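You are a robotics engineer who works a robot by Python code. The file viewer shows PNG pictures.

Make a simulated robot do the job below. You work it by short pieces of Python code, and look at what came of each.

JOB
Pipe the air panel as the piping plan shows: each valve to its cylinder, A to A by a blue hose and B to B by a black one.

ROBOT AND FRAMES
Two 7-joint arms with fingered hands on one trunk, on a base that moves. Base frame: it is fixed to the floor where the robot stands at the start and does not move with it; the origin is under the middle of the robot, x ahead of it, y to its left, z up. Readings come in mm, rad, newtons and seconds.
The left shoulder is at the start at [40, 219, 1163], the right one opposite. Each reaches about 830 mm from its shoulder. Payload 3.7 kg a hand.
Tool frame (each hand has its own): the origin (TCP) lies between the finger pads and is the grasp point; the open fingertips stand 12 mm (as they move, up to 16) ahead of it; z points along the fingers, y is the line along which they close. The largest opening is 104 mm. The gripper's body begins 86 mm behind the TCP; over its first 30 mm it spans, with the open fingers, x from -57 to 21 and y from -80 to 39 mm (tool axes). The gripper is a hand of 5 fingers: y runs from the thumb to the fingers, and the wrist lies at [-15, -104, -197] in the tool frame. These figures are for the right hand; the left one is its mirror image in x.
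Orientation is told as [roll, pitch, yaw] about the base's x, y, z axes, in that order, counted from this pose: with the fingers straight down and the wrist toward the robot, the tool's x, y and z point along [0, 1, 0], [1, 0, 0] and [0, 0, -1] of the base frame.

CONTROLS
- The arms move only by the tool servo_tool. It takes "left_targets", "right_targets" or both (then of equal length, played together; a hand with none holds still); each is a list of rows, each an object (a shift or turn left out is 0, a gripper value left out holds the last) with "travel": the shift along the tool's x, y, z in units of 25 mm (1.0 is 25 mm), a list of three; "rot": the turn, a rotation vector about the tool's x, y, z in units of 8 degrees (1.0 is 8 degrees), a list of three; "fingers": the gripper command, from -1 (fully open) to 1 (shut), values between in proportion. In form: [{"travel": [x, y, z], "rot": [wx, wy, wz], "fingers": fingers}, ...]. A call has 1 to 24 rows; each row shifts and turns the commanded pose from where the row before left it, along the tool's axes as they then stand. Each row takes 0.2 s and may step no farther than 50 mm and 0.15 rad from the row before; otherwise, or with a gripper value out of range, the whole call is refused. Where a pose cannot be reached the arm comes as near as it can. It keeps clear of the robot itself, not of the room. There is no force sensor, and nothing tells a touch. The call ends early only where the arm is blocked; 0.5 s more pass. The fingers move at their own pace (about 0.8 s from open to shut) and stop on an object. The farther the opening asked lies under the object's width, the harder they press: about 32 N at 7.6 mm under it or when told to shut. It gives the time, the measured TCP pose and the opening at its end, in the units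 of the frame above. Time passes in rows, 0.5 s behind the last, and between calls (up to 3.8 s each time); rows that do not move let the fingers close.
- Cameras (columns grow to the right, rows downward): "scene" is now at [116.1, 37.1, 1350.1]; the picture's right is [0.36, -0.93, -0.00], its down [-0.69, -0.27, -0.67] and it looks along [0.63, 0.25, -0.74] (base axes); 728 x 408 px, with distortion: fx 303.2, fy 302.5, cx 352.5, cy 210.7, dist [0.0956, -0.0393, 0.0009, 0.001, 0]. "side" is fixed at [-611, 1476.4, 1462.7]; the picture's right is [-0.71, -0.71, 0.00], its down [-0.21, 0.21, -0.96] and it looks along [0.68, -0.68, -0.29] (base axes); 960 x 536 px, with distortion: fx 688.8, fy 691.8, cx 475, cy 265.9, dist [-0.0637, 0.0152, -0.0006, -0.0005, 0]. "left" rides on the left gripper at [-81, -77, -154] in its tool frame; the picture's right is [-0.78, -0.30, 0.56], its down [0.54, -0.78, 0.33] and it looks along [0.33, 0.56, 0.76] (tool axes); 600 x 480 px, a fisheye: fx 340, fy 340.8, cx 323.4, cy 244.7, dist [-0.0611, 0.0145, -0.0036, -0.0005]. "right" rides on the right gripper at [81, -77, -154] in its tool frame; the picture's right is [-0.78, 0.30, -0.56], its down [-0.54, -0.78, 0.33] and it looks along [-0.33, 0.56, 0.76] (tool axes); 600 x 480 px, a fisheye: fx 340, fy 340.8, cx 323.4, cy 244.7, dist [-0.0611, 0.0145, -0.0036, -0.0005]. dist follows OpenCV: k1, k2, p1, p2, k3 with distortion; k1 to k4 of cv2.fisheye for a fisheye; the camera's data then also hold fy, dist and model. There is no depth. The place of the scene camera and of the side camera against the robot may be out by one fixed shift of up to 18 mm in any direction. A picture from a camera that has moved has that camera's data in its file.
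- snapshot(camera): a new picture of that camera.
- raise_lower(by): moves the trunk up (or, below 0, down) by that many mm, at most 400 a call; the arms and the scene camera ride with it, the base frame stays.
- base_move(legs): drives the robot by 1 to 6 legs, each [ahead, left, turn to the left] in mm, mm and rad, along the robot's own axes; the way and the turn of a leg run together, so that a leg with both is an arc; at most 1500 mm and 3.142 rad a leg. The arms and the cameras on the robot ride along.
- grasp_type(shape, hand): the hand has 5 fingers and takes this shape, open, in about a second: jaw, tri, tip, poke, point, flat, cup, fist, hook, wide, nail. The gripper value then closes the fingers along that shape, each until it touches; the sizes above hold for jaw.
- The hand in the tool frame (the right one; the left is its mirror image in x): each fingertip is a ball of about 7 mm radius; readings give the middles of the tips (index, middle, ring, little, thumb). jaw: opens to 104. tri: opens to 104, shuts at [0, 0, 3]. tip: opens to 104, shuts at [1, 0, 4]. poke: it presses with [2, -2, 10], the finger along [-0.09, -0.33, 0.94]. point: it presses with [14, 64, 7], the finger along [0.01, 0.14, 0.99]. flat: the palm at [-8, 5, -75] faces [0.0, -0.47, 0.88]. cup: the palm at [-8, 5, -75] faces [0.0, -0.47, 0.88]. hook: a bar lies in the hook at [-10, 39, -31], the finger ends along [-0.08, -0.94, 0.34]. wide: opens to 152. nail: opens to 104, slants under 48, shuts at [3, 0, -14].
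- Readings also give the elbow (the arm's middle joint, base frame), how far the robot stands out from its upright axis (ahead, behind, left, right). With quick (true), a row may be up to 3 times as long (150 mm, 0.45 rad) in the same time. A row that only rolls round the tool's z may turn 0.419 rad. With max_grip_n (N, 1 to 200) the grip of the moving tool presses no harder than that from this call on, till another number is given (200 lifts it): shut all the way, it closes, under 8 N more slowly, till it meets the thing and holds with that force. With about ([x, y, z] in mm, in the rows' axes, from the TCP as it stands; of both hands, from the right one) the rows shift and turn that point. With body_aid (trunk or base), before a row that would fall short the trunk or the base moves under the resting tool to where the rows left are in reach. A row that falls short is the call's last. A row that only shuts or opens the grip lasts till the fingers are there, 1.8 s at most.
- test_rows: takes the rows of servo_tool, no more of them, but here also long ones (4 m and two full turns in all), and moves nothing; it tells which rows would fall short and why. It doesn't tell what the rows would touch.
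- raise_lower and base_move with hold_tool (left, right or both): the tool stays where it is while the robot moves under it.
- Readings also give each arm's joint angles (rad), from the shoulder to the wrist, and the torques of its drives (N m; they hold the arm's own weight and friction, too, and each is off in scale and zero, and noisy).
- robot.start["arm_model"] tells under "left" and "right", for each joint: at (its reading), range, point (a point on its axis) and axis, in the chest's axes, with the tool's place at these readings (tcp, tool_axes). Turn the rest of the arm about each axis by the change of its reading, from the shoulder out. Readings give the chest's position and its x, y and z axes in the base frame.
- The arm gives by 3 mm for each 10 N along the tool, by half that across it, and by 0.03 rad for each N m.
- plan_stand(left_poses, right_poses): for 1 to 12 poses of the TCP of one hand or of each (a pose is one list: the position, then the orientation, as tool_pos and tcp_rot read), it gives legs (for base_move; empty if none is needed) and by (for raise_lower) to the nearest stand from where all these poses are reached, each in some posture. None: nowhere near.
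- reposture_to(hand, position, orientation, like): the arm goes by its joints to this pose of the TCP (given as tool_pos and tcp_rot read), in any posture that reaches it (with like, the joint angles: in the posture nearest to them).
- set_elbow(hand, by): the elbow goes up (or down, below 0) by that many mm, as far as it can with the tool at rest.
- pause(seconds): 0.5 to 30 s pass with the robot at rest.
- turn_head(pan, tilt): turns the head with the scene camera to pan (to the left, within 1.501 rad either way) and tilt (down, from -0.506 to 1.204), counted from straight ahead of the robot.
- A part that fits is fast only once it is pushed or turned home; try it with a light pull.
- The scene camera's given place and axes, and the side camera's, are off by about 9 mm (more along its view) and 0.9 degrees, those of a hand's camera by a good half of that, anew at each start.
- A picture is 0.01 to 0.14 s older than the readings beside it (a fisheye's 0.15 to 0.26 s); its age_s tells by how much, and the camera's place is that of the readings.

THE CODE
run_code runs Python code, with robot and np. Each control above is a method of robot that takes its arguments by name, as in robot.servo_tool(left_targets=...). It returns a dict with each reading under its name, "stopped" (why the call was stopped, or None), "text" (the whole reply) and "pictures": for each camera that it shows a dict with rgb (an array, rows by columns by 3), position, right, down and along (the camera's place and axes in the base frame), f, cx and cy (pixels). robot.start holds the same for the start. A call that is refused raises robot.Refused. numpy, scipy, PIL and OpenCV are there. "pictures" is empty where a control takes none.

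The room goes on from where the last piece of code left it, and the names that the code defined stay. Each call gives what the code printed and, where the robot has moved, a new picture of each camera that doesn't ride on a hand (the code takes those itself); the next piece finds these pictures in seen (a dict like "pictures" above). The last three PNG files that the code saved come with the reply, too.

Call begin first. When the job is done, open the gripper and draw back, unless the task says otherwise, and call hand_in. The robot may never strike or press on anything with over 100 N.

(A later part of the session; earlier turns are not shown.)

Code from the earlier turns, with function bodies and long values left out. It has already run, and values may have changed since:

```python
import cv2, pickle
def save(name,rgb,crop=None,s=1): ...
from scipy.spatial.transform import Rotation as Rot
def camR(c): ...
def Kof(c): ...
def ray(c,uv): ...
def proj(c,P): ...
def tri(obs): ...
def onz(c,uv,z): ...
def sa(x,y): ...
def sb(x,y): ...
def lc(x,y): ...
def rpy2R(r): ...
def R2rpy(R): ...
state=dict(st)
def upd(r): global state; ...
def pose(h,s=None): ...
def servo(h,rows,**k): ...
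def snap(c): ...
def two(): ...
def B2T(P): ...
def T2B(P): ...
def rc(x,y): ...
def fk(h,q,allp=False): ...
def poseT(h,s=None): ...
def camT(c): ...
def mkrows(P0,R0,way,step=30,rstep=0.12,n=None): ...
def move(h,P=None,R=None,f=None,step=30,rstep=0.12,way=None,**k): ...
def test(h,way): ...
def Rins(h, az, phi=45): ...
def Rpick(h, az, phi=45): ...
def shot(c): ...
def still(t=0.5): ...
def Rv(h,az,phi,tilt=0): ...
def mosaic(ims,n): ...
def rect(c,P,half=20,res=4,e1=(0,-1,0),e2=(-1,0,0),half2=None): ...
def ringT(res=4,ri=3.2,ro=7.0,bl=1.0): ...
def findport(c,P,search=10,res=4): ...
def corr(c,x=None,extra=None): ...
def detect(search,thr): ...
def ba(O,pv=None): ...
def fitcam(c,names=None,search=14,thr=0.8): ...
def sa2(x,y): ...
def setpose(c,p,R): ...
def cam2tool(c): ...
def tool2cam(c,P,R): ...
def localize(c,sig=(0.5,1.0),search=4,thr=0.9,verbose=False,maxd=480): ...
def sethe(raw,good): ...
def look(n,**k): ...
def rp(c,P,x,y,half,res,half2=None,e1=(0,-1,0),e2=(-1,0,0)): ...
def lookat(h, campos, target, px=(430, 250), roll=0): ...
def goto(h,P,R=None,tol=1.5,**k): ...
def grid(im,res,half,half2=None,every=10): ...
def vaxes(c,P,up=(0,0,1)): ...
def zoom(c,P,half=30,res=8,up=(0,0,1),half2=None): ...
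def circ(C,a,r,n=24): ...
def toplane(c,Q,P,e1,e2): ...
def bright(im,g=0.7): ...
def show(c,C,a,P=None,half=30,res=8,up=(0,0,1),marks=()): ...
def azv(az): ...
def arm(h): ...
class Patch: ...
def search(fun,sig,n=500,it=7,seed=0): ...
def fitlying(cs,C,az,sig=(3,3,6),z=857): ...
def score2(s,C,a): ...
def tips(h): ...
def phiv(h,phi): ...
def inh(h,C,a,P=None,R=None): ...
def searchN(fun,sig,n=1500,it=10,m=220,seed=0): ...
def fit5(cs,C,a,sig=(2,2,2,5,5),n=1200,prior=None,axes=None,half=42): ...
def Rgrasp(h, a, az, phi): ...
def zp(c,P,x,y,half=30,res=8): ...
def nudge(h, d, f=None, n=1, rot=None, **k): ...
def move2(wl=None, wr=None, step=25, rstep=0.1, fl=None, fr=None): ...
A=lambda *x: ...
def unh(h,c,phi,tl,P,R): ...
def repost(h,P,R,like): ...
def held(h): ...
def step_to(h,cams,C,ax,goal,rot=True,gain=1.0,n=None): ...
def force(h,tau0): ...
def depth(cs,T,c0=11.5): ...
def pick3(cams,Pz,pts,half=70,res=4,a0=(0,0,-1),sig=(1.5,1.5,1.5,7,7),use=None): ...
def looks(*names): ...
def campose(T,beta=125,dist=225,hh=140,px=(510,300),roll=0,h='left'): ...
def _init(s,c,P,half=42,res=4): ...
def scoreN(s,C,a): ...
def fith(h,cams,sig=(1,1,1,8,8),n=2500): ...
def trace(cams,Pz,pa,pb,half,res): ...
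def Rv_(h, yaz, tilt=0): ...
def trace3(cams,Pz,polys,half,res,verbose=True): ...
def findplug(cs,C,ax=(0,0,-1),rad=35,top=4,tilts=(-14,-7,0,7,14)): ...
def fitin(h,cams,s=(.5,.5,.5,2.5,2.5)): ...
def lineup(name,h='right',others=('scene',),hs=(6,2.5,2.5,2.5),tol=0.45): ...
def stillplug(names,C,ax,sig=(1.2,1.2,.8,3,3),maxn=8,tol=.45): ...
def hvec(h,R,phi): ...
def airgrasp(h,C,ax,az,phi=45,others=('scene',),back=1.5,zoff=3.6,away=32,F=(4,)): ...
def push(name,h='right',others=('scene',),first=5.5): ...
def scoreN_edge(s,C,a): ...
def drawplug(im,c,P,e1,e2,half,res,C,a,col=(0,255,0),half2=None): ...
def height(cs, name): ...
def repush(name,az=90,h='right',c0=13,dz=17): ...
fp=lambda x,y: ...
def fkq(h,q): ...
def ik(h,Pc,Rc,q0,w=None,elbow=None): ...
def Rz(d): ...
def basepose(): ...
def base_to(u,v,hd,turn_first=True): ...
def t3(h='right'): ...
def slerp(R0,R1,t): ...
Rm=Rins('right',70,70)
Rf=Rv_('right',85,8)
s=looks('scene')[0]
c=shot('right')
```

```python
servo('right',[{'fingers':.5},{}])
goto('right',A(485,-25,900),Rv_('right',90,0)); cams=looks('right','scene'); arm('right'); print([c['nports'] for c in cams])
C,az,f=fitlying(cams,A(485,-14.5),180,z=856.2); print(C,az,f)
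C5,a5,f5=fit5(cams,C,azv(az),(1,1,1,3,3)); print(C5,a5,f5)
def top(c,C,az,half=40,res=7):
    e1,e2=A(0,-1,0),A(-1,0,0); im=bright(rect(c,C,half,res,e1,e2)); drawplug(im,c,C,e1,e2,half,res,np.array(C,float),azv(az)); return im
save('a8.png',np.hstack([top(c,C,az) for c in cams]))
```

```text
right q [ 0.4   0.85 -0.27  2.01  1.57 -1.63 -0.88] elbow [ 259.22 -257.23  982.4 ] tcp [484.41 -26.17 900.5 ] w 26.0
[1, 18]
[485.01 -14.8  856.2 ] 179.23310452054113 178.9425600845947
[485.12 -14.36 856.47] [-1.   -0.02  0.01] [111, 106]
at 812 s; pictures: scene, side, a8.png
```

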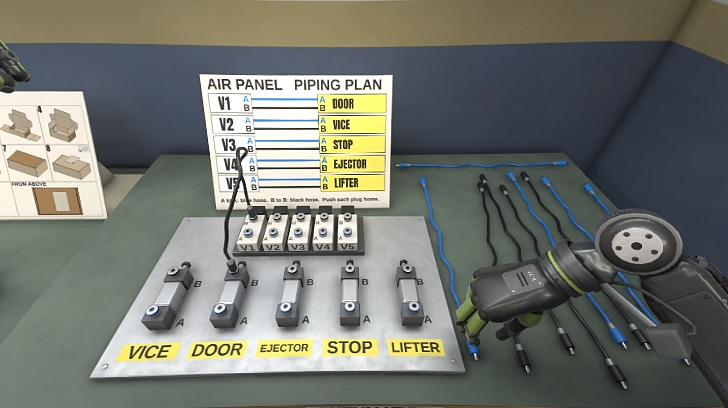

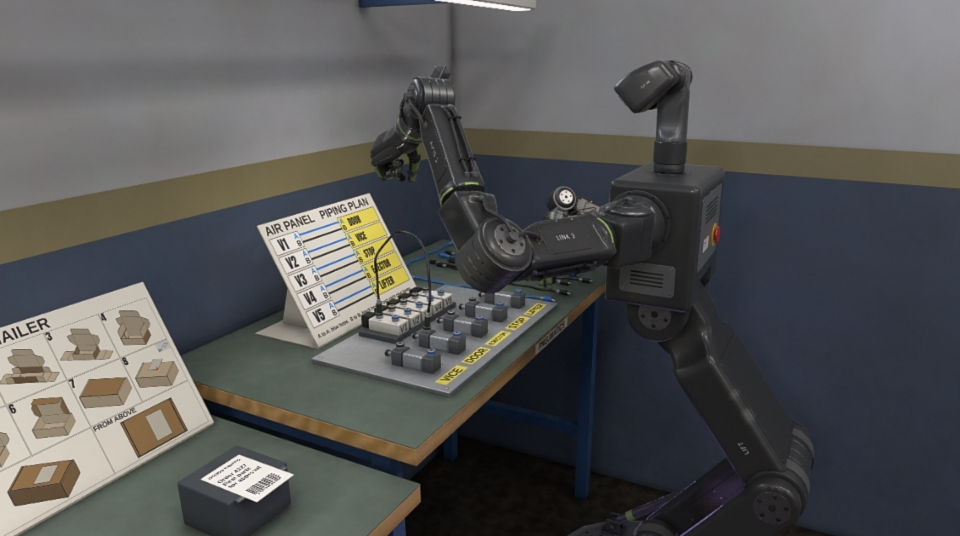

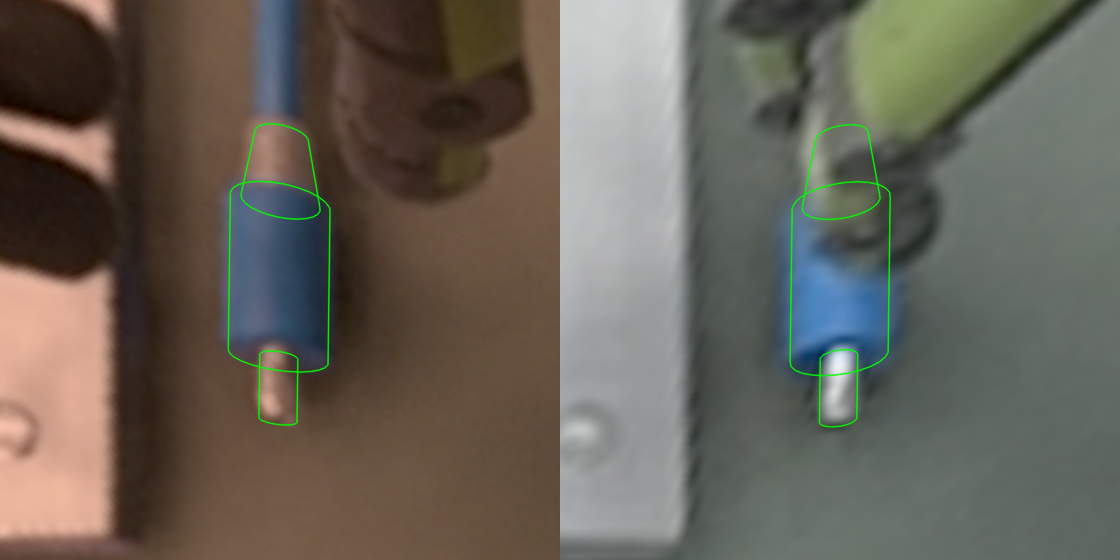

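```python
def pickup(C,az,f=.55,dv=0,z=860.3,ds=1.5,F=(4,9,14),name='k.png'):
    # three-finger grip on a lying plug whose tip points to azimuth az; index side toward the tip
    R=Rv_('right',az-90,0); G=A(C[0],C[1],z)-ds*azv(az)+dv*R[:,1]
    goto('right',G+A(0,0,16),R,f=f,tol=1.0,step=15); cams=looks('right','scene'); P,Rr=cam2tool(cams[0]); Pm=poseT('right')[0]
    C1,az1,s_=fitlying(cams[:1],C,az,sig=(1.5,1.5,3),z=856.2); print('plug',C1,az1,s_,'cam-tool',P-Pm)
    G=A(C1[0],C1[1],z)-ds*azv(az1)+dv*R[:,1]; e=G-P; e[2]=z-Pm[2]
    tau0=np.array(state['right_joint torques']); ims=[top(cams[0],C1,az1,30,6)]
    nudge('right',e,n=3); cams=looks('right'); print('down',poseT('right')[0],t3(),force('right',tau0)); ims.append(top(cams[0],C1,az1,30,6))
    for Fo in F:
        servo('right',[{'fingers':1}],max_grip_n=Fo); print(Fo,t3(),state['right_grip_width'])
    ims.append(top(looks('right')[0],C1,az1,30,6))
    nudge('right',A(0,0,30),n=4); c=looks('right')[0]; print('up',t3(),state['right_grip_width']); ims.append(top(c,C1+A(0,0,30),az1,30,6))
    save(name,np.hstack(ims))
pickup(C5,180.5,f=.6,dv=-2)
```

```text
plug [484.87 -14.85 856.2 ] 179.9772539645388 89.1293017761835 cam-tool [-0.88 -0.26 -0.58]
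down [487.34 -17.97 864.  ] [  8.5  17.7   3.6  -8.5  15.2   3.1   0.9 -17.8   3. ] [-1.04  2.17 -6.28]
4 [  8.3  11.4   3.9  -8.5  11.    1.9   0.  -13.5   2.9] 11.4
9 [  8.3  11.4   3.9  -9.2  11.4   2.6  -0.8 -11.4   3.1] 10.0
14 [  8.9   9.6   4.   -9.2  11.4   2.6  -0.8 -11.4   3.1] 8.3
up [  9.7  11.6   3.7 -10.2  10.4   3.1   0.1 -10.6   2.5] 8.8
at 820 s; pictures: scene, side, k.png
```

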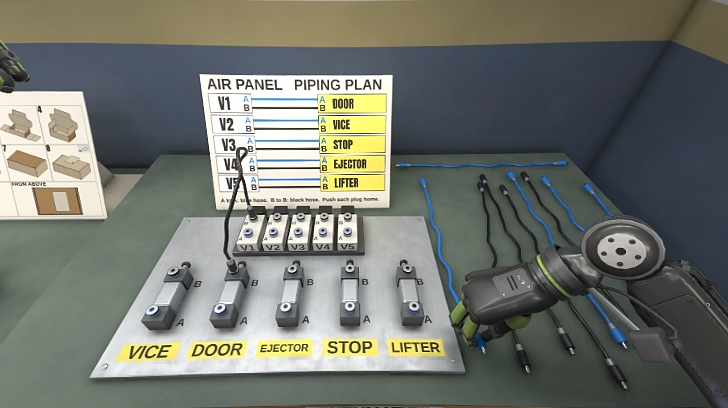

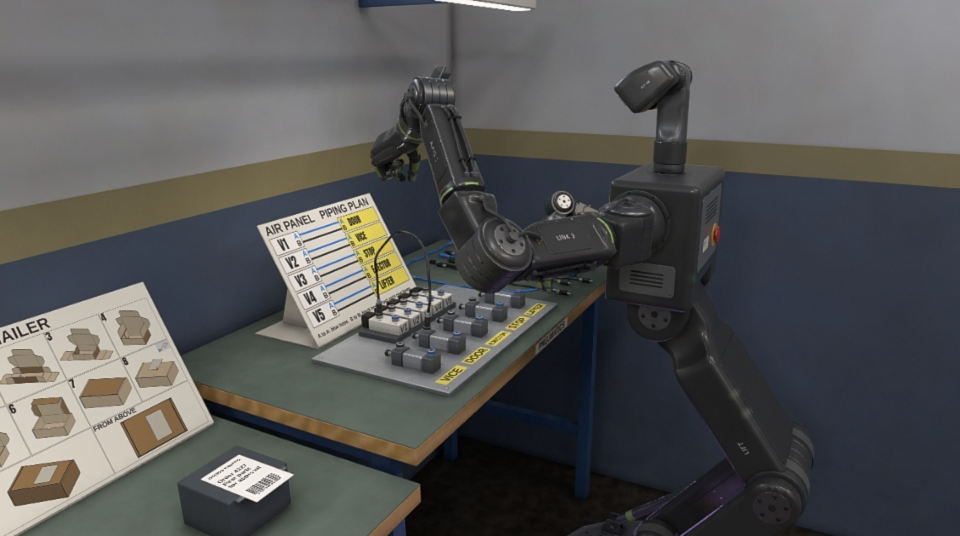

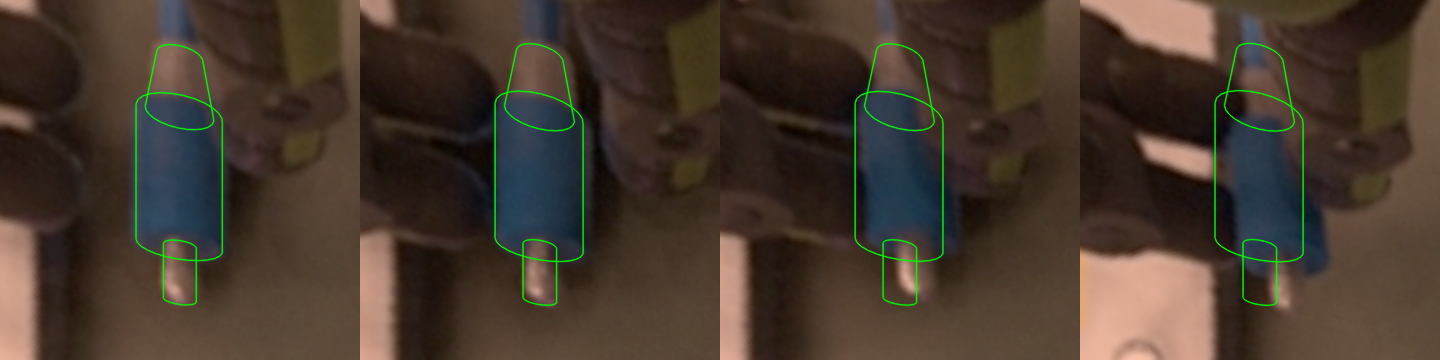

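```python
Rf=Rv_('right',85,8)
def hoist(v=-70):
    way=[(A(520,v,950),slerp(Rm,Rf,.8)),(A(590,v,1070),slerp(Rm,Rf,.3)),(A(660,-70,1200),Rins('right',50,85)),(A(660,-70,1330),Rins('right',40,90)),(A(620,-70,1450),Rins('right',35,90))]
    for w in way:
        move('right',*w,step=22,rstep=.09); print(t3())
        if held('right')<17: print('lost?'); break
    arm('right')
hoist(-50)
upd(robot.turn_head(pan=-.5,tilt=.35)); s=looks('scene')[0]; save('a9.png',bright(s['rgb']),s=2)
```

```text
[  9.7  11.6   3.7  -9.8  11.6   3.8   0.1 -10.6   2.5]
[  9.7  11.6   3.7  -9.8  11.6   3.8   0.1 -10.6   2.5]
miss right [ 1.36 -2.48 -1.2 ] 0.1
[  9.7  11.6   3.7  -9.8  11.6   3.8   0.1 -10.6   2.5]
miss right [-2.2  -0.45  2.1 ] 0.3
[  9.7  11.6   3.7  -9.8  11.6   3.8   0.1 -10.6   2.5]
[  9.7  11.6   3.7 -10.    9.5   3.   -2.4 -10.9   1.9]
right q [ 1.45  0.59 -0.16  2.02  0.54 -1.75  1.94] elbow [ 428.72 -197.06 1161.2 ] tcp [ 618.63  -71.49 1447.8 ] w 8.4
at 833 s; pictures: scene, side, a9.png
```

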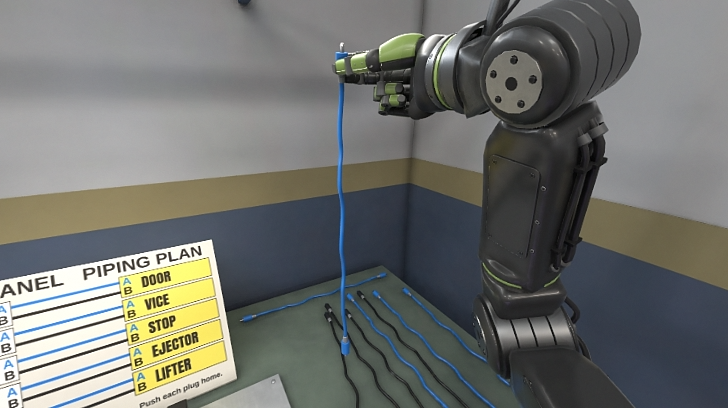

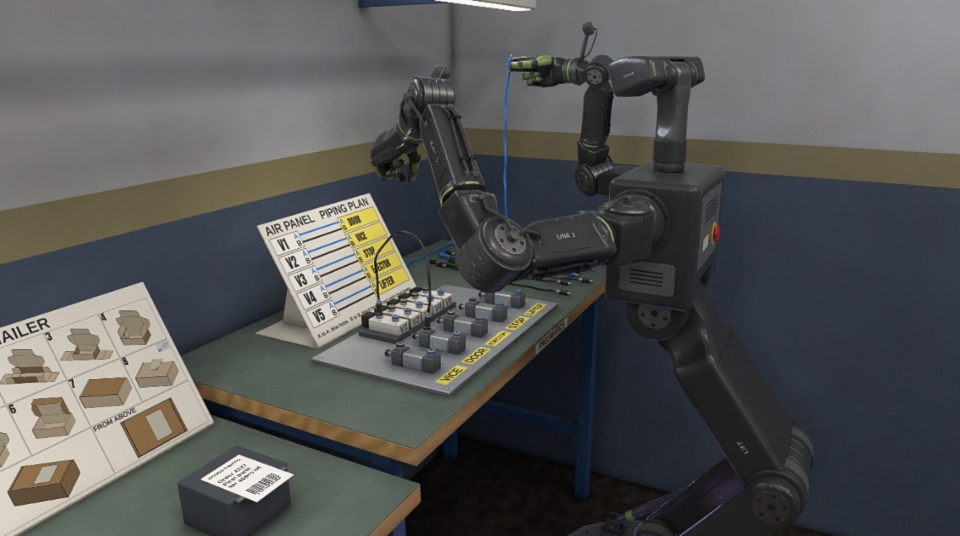

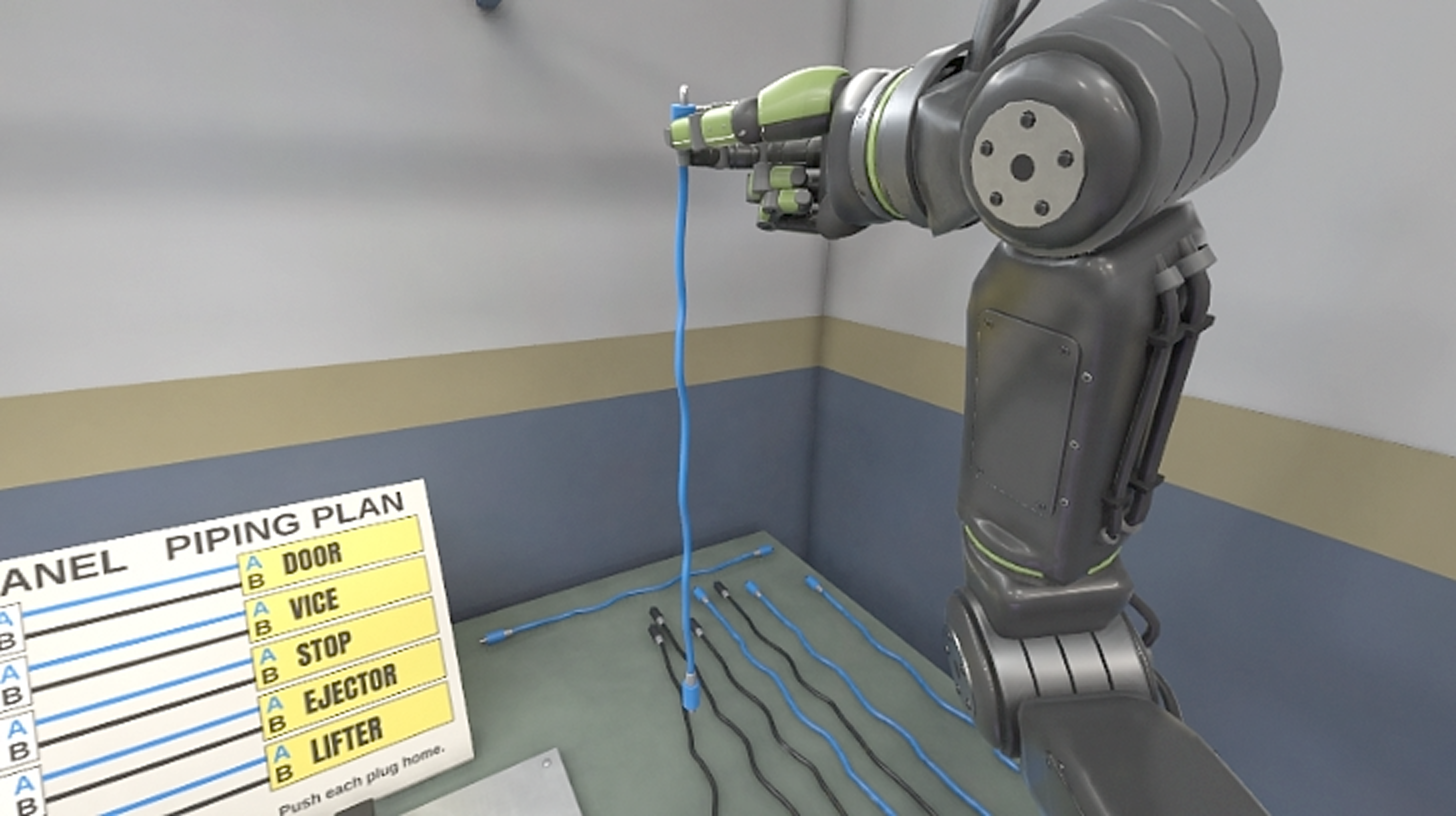

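```python
def RotA(ax,deg): return Rot.from_rotvec(np.radians(deg)*np.array(ax,float)/np.linalg.norm(ax)).as_matrix()
def Rx(d): return Rot.from_euler('x',d,degrees=True).as_matrix()
HP=A(660,-70,1450); HM=A(660,-65,1229); azl=-75
RL0=Rins('left',azl,90); RR0=Rins('right',70,90)
print(RotA([0,1,0],-90)@Rins('left',-90,90)@Rx(-90), Rv_('left',-90,0))
print(RotA([0,1,0],-90)@Rins('left',-90,90)@Rx(90))
print(test('left',[(A(600,300,1260),slerp(poseT('left')[1],RL0,.6)),(HM-70*azv(azl),RL0),(HM,RL0)]))
print(test('right',[(HP,RR0)]))
```

```text
[[ 1. -0.  0.]
 [ 0.  1. -0.]
 [-0.  0.  1.]] [[ 1.  0.  0.]
 [ 0. -1.  0.]
 [ 0.  0. -1.]]
[[ 1.  0. -0.]
 [ 0. -1. -0.]
 [-0.  0. -1.]]
every row is in reach
left fingertips at the last pose, as now bent (base frame): [[661.0, 132.0, 1230.0], [622.0, 168.0, 1220.0], [616.0, 173.0, 1204.0], [611.0, 179.0, 1193.0], [644.0, 123.0, 1229.0]]
every row is in reach
right fingertips at the last pose, as now bent (base frame): [[664.0, 128.0, 1460.0], [663.0, 128.0, 1441.0], [645.0, 59.0, 1426.0], [644.0, 55.0, 1414.0], [642.0, 128.0, 1450.0]]
at 833 s; pictures: scene, side
```

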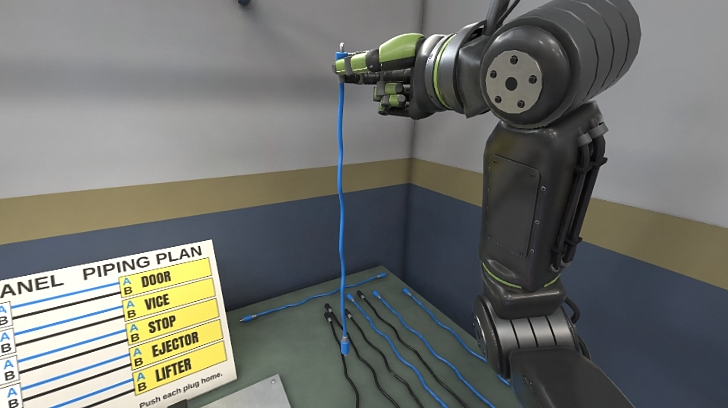

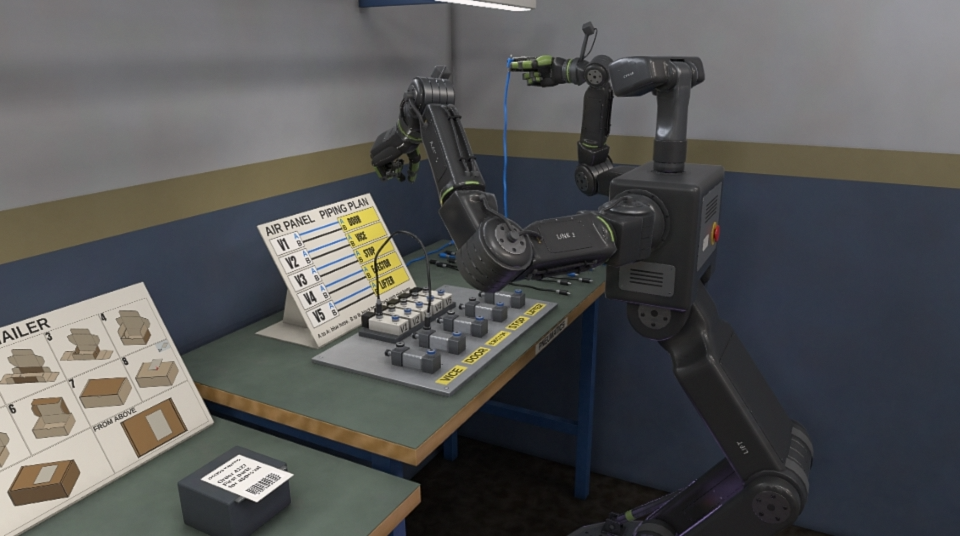

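```python
goto('right',HP,RR0,step=15,rstep=.06); arm('right'); print(t3())
move('left',A(600,300,1280),slerp(poseT('left')[1],RL0,.6),f=.3); arm('left')
goto('left',HM-60*azv(azl),RL0); arm('left'); still(1.5)
cams=[corr(shot(n)) for n in ('left','scene')]
save('b1.png',np.hstack([cv2.resize(bright(cams[0]['rgb']),(750,600)),cv2.resize(bright(cams[1]['rgb']),(1070,600))]))
```

```text
right q [ 1.42  0.53  0.09  1.54  1.13 -1.5   1.41] elbow [ 433.37 -183.21 1151.4 ] tcp [ 658.41  -71.   1450.  ] w 8.3
[  9.7  11.6   3.7 -10.    9.5   3.   -2.4 -10.9   1.9]
left q [ 1.47  1.   -0.8   2.13  1.29 -1.04  1.86] elbow [ 352.05  675.07 1166.8 ] tcp [ 600.09  297.13 1279.2 ] w 36.2
left q [ 1.28  0.08 -1.11  1.78  0.11 -1.01  2.57] elbow [ 473.65  419.86 1087.7 ] tcp [ 643.58   -6.65 1229.9 ] w 36.2
at 843 s; pictures: scene, side, b1.png
```

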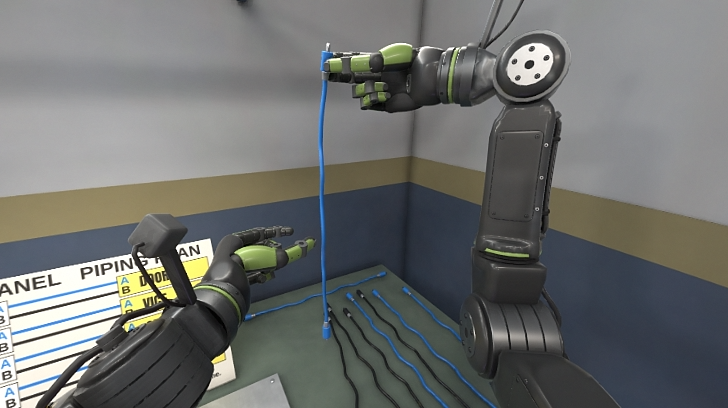

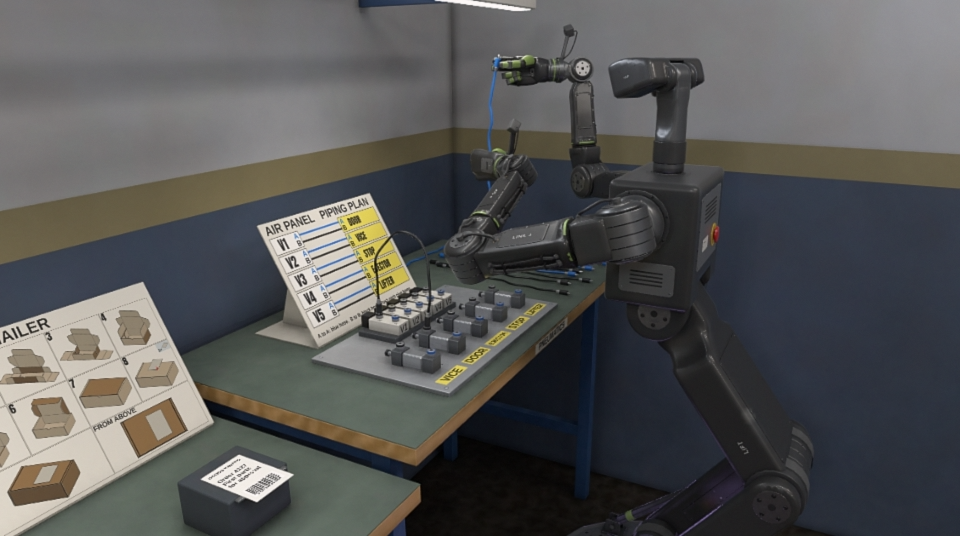

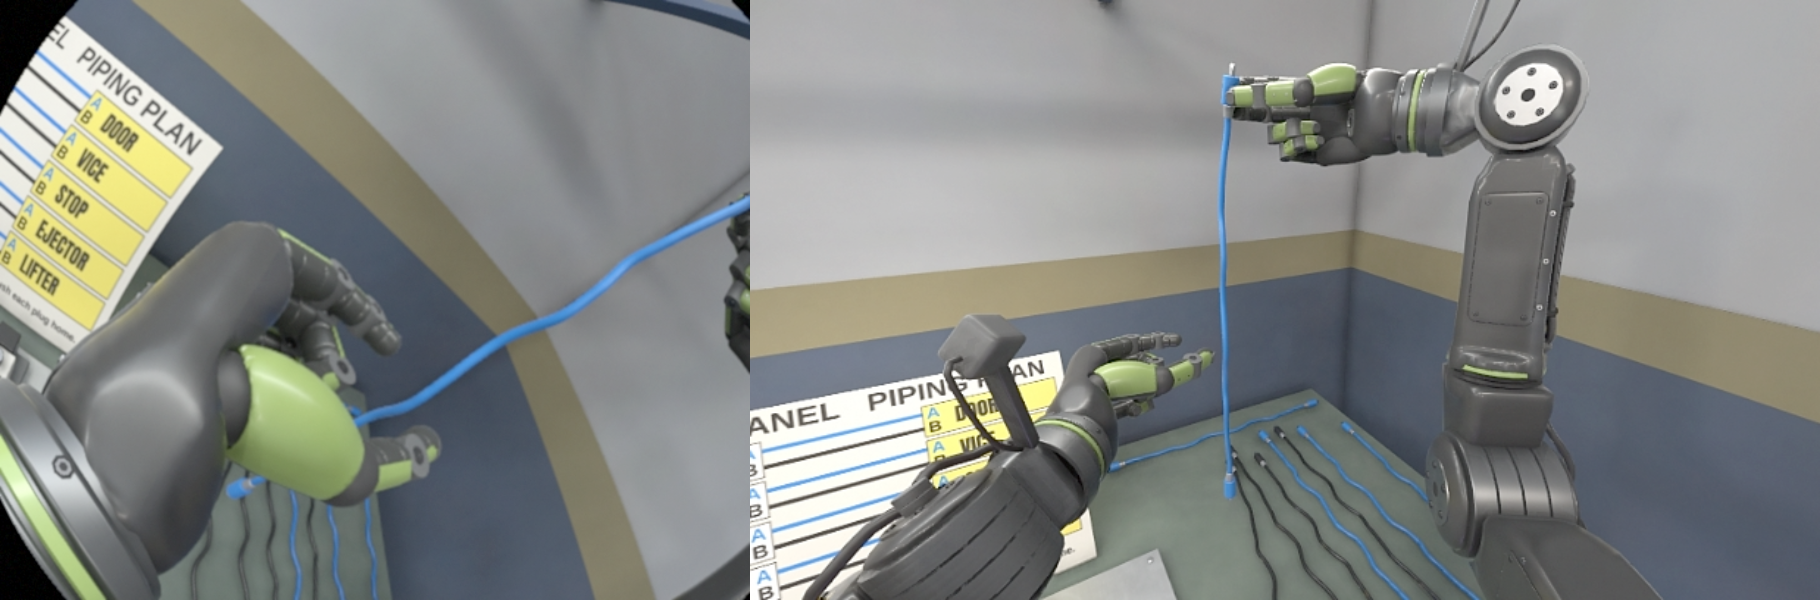

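```python
from scipy.ndimage import map_coordinates
def samp(c,Q):
    uv=proj(c,Q.reshape(-1,3)); im=c['rgb'].astype(np.float32)
    return np.stack([map_coordinates(im[...,k],[uv[:,1],uv[:,0]],order=1,mode='nearest') for k in range(3)],-1).reshape(*Q.shape[:-1],3)
def hoseline(c,P,rad=30,L=16,blue=True,dz=0):
    # offset across the view of a near-upright hose at P; returns a point on it, and the score
    w=P-c['position']; e=np.cross(w,[0,0,1.]); e/=np.linalg.norm(e)
    g=np.arange(-rad-12,rad+12.01,.25); zz=np.linspace(-L,L,13)+dz; best=(-1e9,)
    for sl in np.arange(-.3,.31,.05):
        Q=P+(g[None,:,None]+sl*zz[:,None,None])*e+zz[:,None,None]*A(0,0,1); I=samp(c,Q)
        J=(I[...,2]-I[...,0]) if blue else -I.mean(-1)
        J=np.median(J,0); k=np.ones(17)/17; cen=np.convolve(J,k,'same'); sd=np.convolve(J,np.ones(9)/9,'same')
        s_=np.minimum(cen-np.roll(sd,21),cen-np.roll(sd,-21))*.5+.25*(2*cen-np.roll(sd,21)-np.roll(sd,-21)); s_[np.abs(g)>rad]=-1e9; i=s_.argmax()
        if s_[i]>best[0]: best=(s_[i],g[i],sl)
    return P+best[1]*e,best
def hoseat(cams,P,blue=True,rad=30):
    Am=[];b=[];sc=[]
    for c in cams:
        Q,bs=hoseline(c,P,rad,blue=blue); d=(Q-c['position'])[:2]; n=A(-d[1],d[0])/np.linalg.norm(d); Am.append(n); b.append(n@Q[:2]); sc.append(np.round(bs,1))
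    Am+= [A(.12,0),A(0,.12)]; b+=[.12*P[0],.12*P[1]]
    x=np.linalg.lstsq(np.array(Am),np.array(b),rcond=None)[0]; return A(x[0],x[1],P[2]),sc
H,sc=hoseat(cams,HM); print(H,sc); H,sc=hoseat(cams,H,rad=10); print(H,sc)
P,R=cam2tool(cams[0]); print((H-P)@R)
s=cams[1]; d=ray(s,(327,331)); t=np.linalg.norm((H-s['position'])[:2])/np.linalg.norm(d[:2]); print('plug2',s['position']+t*d)
save('b2.png',np.hstack([show(c,H,None,half=40,res=6,marks=[H]) for c in cams]))
```

```text
[ 680.42  -65.87 1229.  ] [array([126.5, -16. ,  -0.1]), array([90.1, -6.8, -0.1])]
[ 682.18  -66.57 1229.  ] [array([128.1,  -1. ,  -0.1]), array([90.7,  0. , -0. ])]
[-0.36 21.61 67.34]
plug2 [ 681.21  -68.86 1010.67]
at 843 s; pictures: b2.png
```

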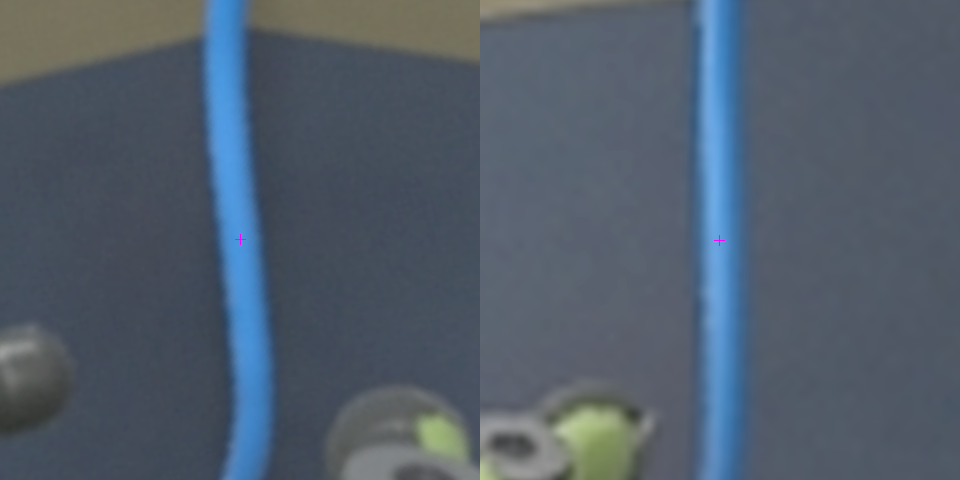

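```python
RL0=Rins('left',azl,62)
goto('left',H-45*azv(azl)+A(0,0,1),RL0,step=15,rstep=.08); goto('left',H+A(0,0,1)-RL0@A(0,0,1),RL0,step=12,tol=1); arm('left'); still(1)
cams=[corr(shot(n)) for n in ('left','scene')]; P,R=cam2tool(cams[0])
H2,sc=hoseat(cams,H,rad=8); print(H2,sc,(H2-P)@R,P-poseT('left')[0],tips('left')[0].ravel())
Ft=tips('left')[1]
save('b3.png',np.hstack([show(c,H2,None,half=40,res=6,marks=[H2,Ft[0],Ft[1]]) for c in cams]))
```

```text
left q [ 1.74 -0.11 -1.3   1.29  0.74 -1.06  2.22] elbow [ 474.17  360.   1224.9 ] tcp [ 682.13  -65.6  1229.5 ] w 36.2
[ 678.74  -62.53 1229.  ] [array([81.6, -1. , -0.1]), array([ 5.8, -2.8,  0.1])] [ 2.62 -2.44 -4.29] [ 0.22 -1.    0.21] [ -0.1  25.4   3.8   0.5 -26.1   2.7]
at 848 s; pictures: scene, side, b3.png
```

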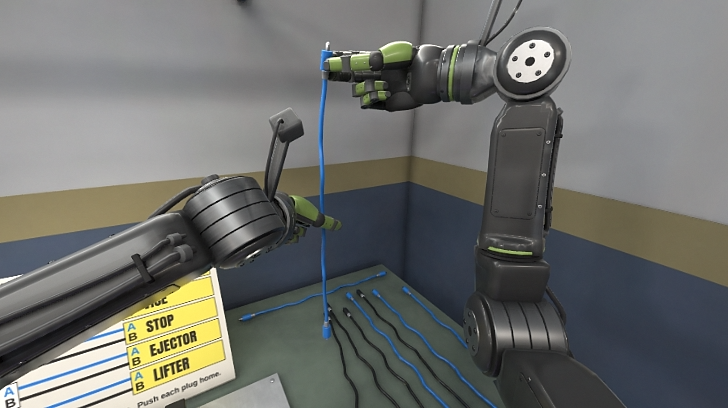

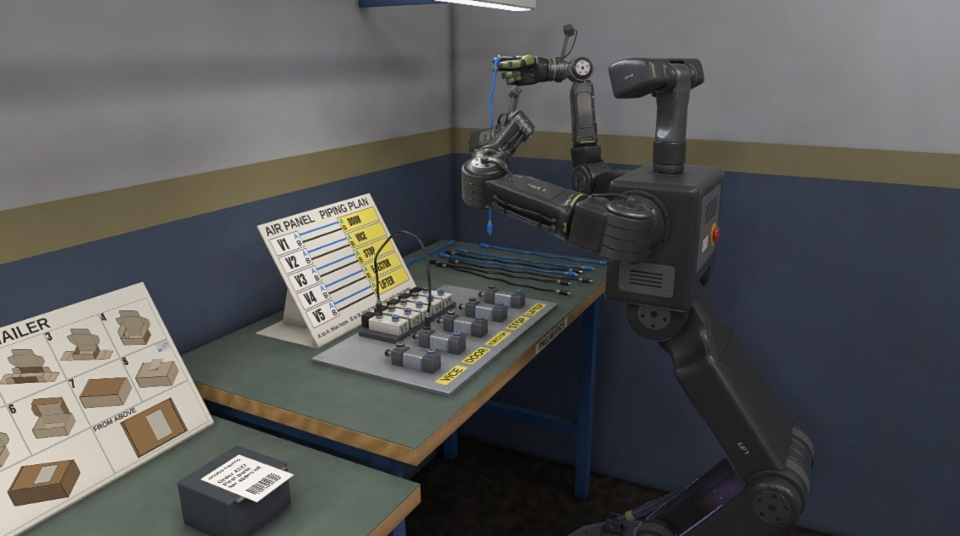

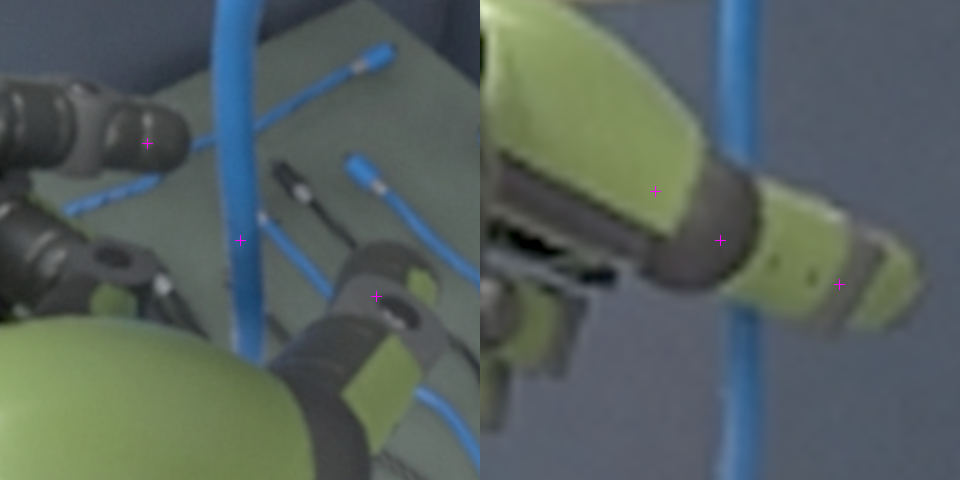

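```python
servo('left',[{'fingers':1}],max_grip_n=4); still(.6); print(tips('left')[0].ravel(),state['left_grip_width'])
cams=[corr(shot(n)) for n in ('left','scene')]; Ft=tips('left')[1]
save('b4.png',np.hstack([show(c,H,None,half=40,res=6,marks=[H,Ft[0],Ft[1]]) for c in cams]))
```

```text
[-2.1  4.8  4.6  0.6 -7.7  4. ] 0.0
at 850 s; pictures: scene, side, b4.png
```

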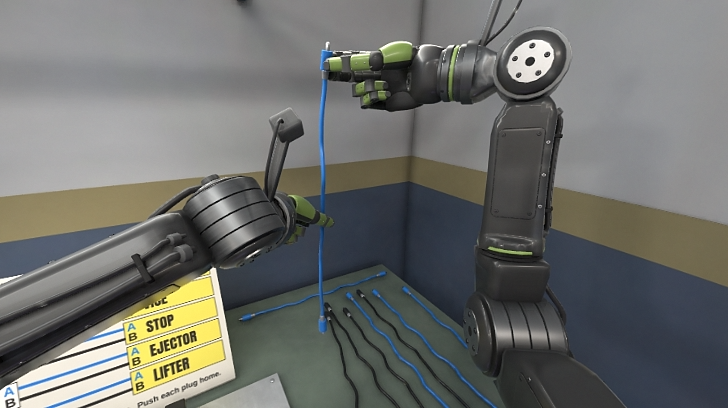

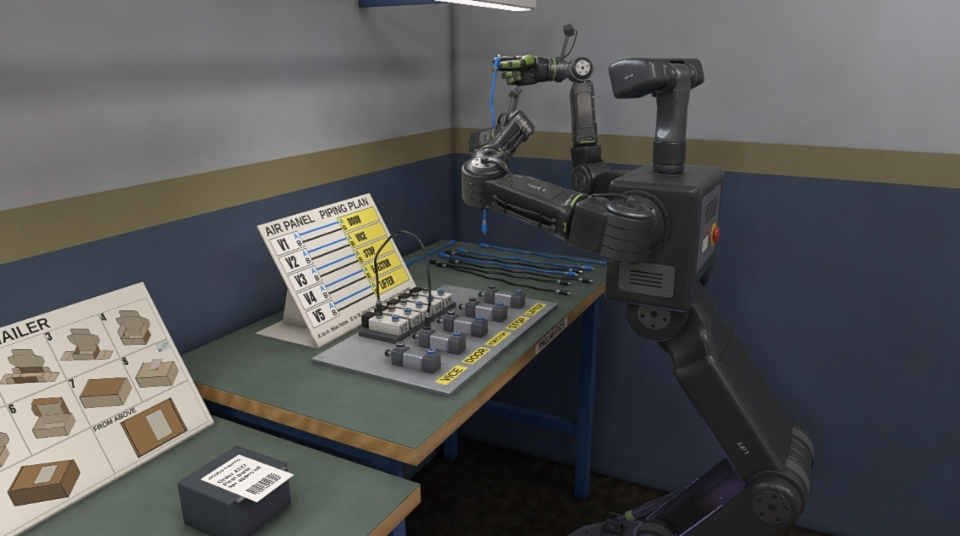

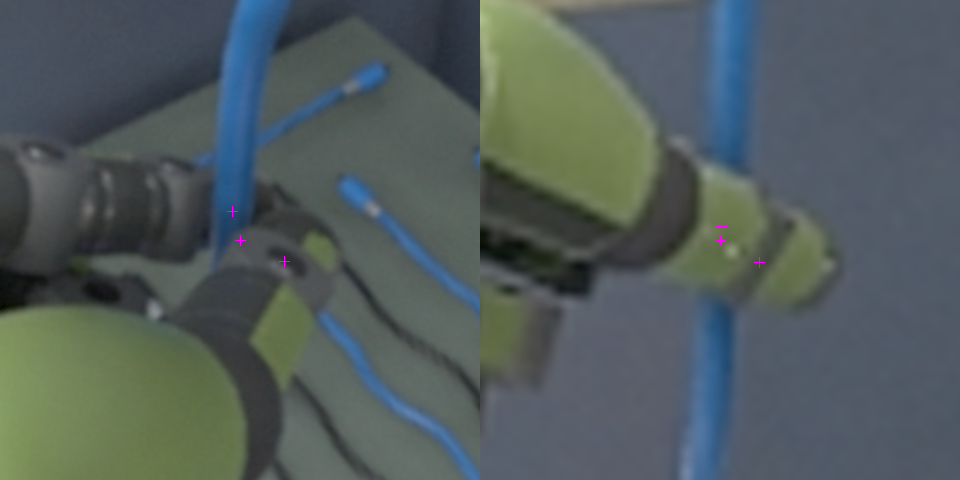

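```python
RLf=Rv_('left',-88,-12)
def transfer(H,RL0,RR0,dry=False):
    PL=poseT('left')[0]; PR=poseT('right')[0]; r0=np.linalg.norm(PR-PL); wl=[];wr=[]
    for th,dr,k in ((15,2,1),(30,4,1),(45,6,1),(60,8,1),(75,10,1),(90,13,1.05),(105,18,1.08),(120,26,1.1)):
        t=min(1,th/90); pl=PL+t*A(-10,30,10); wl.append((pl,slerp(RL0,RLf,t)))
        wr.append((pl+(r0-dr)*A(-np.sin(np.radians(th)),0,np.cos(np.radians(th)))+(1-t)*A(*(PR-PL)[:2],0),RotA([0,1,0],-th*k)@RR0))
    if dry: print(test('left',wl)); print(test('right',wr)); return
    move2(wl,wr,step=18,rstep=.09)
transfer(H,RL0,RR0,True)
```

```text
left hand would fall short: row 5, 6, 7, 8 (row 5: the arm would meet the robot's body; short by 1.0 mm and 0.07 rad; no clear posture reaches the last pose from here; it does with the base 71.0 mm ahead and -71.0 to the left; it does with the tool turned by [0.157, -0.489, 0.105] rad about the base axes; with body_aid the robot looks for a place from which the rows are in reach)
left fingertips at the last pose, as now bent (base frame): [[652.0, 158.0, 1237.0], [656.0, 181.0, 1293.0], [670.0, 189.0, 1299.0], [681.0, 194.0, 1305.0], [651.0, 169.0, 1234.0]]
every row is in reach
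right fingertips at the last pose, as now bent (base frame): [[477.0, 111.0, 1144.0], [492.0, 115.0, 1156.0], [543.0, 68.0, 1138.0], [555.0, 67.0, 1144.0], [496.0, 123.0, 1135.0]]
at 851 s; pictures: scene, side
```

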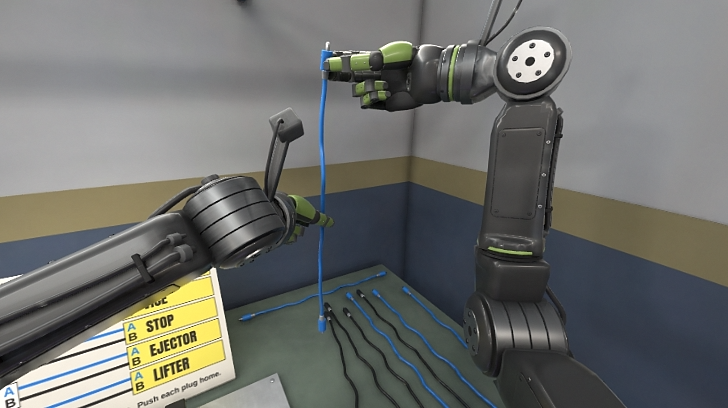

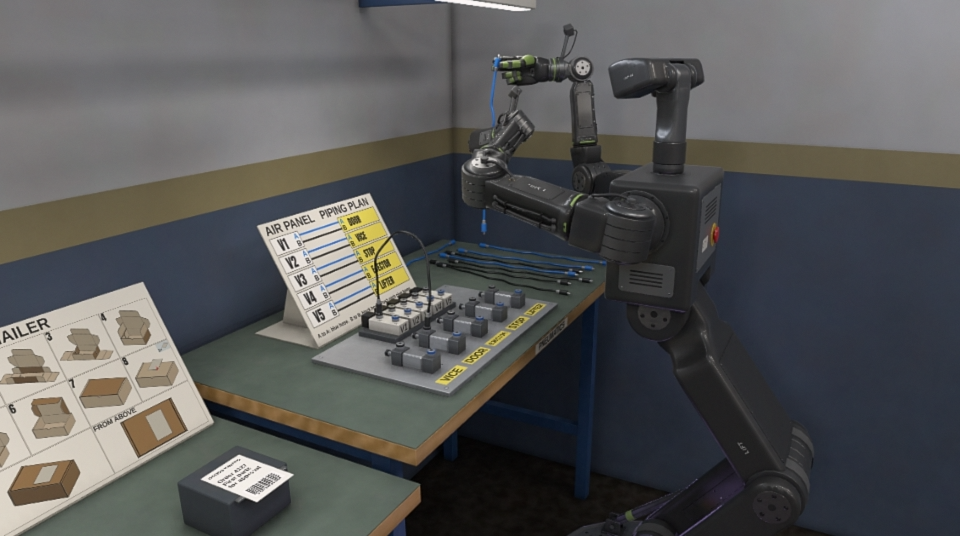

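```python
def transfer(RL0,RR0,RLf,sh=A(-10,30,10),dry=False):
    PL=poseT('left')[0]; PR=poseT('right')[0]; r0=np.linalg.norm(PR-PL); wl=[];wr=[]
    for th,dr,k in ((15,2,1),(30,4,1),(45,6,1),(60,8,1),(75,10,1),(90,13,1.05),(105,18,1.08),(120,26,1.1)):
        t=min(1,th/90); pl=PL+t*sh; wl.append((pl,slerp(RL0,RLf,t)))
        wr.append((pl+(r0-dr)*A(-np.sin(np.radians(th)),0,np.cos(np.radians(th)))+(1-t)*A(*(PR-PL)[:2],0),RotA([0,1,0],-th*k)@RR0))
    if dry: print(test('left',wl)[:200].split('\n')[0]); print(test('right',wr)[:200].split('\n')[0]); return
    move2(wl,wr,step=18,rstep=.09)
for tl,sh in ((-12,A(-10,130,-20)),(-25,A(-10,60,-20)),(-25,A(-20,130,-20))):
    print(tl,sh); transfer(RL0,RR0,Rv_('left',-88,tl),sh,True)
```

```text
-12 [-10. 130. -20.]
every row is in reach
every row is in reach
-25 [-10.  60. -20.]
every row is in reach
every row is in reach
-25 [-20. 130. -20.]
every row is in reach
every row is in reach
at 851 s; pictures: scene, side
```

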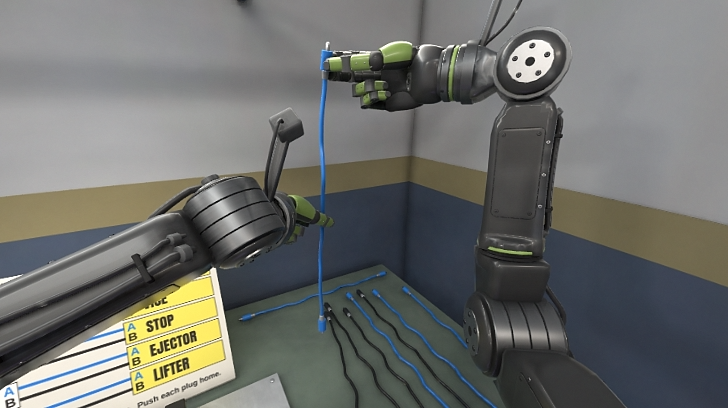

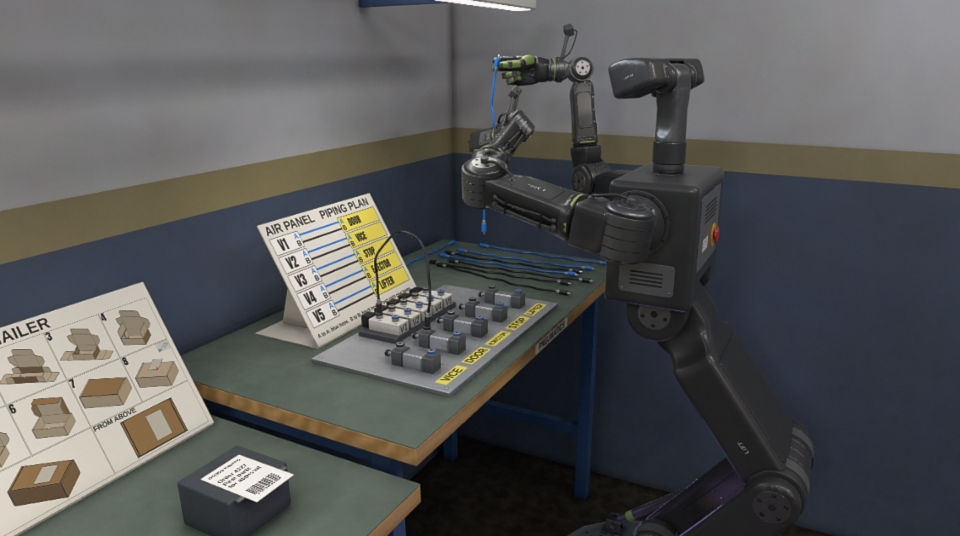

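```python
RLf=Rv_('left',-88,-22)
transfer(RL0,RR0,RLf,A(-10,80,-20)); arm('left'); arm('right'); print(t3())
upd(robot.turn_head(pan=-.25,tilt=.6)); still(.6)
cams=[corr(shot(n)) for n in ('left','scene')]
save('b5.png',np.hstack([cv2.resize(bright(cams[0]['rgb']),(750,600)),cv2.resize(bright(cams[1]['rgb']),(1070,600))]))
```

```text
left q [ 1.83 -0.08 -1.3   0.67  2.23 -1.14 -0.78] elbow [ 469.72  368.36 1255.  ] tcp [ 672.51   15.14 1209.  ] w 0.0
right q [ 0.56  0.15  0.16  1.35  2.71 -1.98 -1.6 ] elbow [351.76 -73.56 915.  ] tcp [ 502.24   16.06 1111.  ] w 0.2
[ 10.6   1.9   3.8 -10.1   4.2   2.9  -0.3  -0.8   2.7]
at 862 s; pictures: scene, side, b5.png
```

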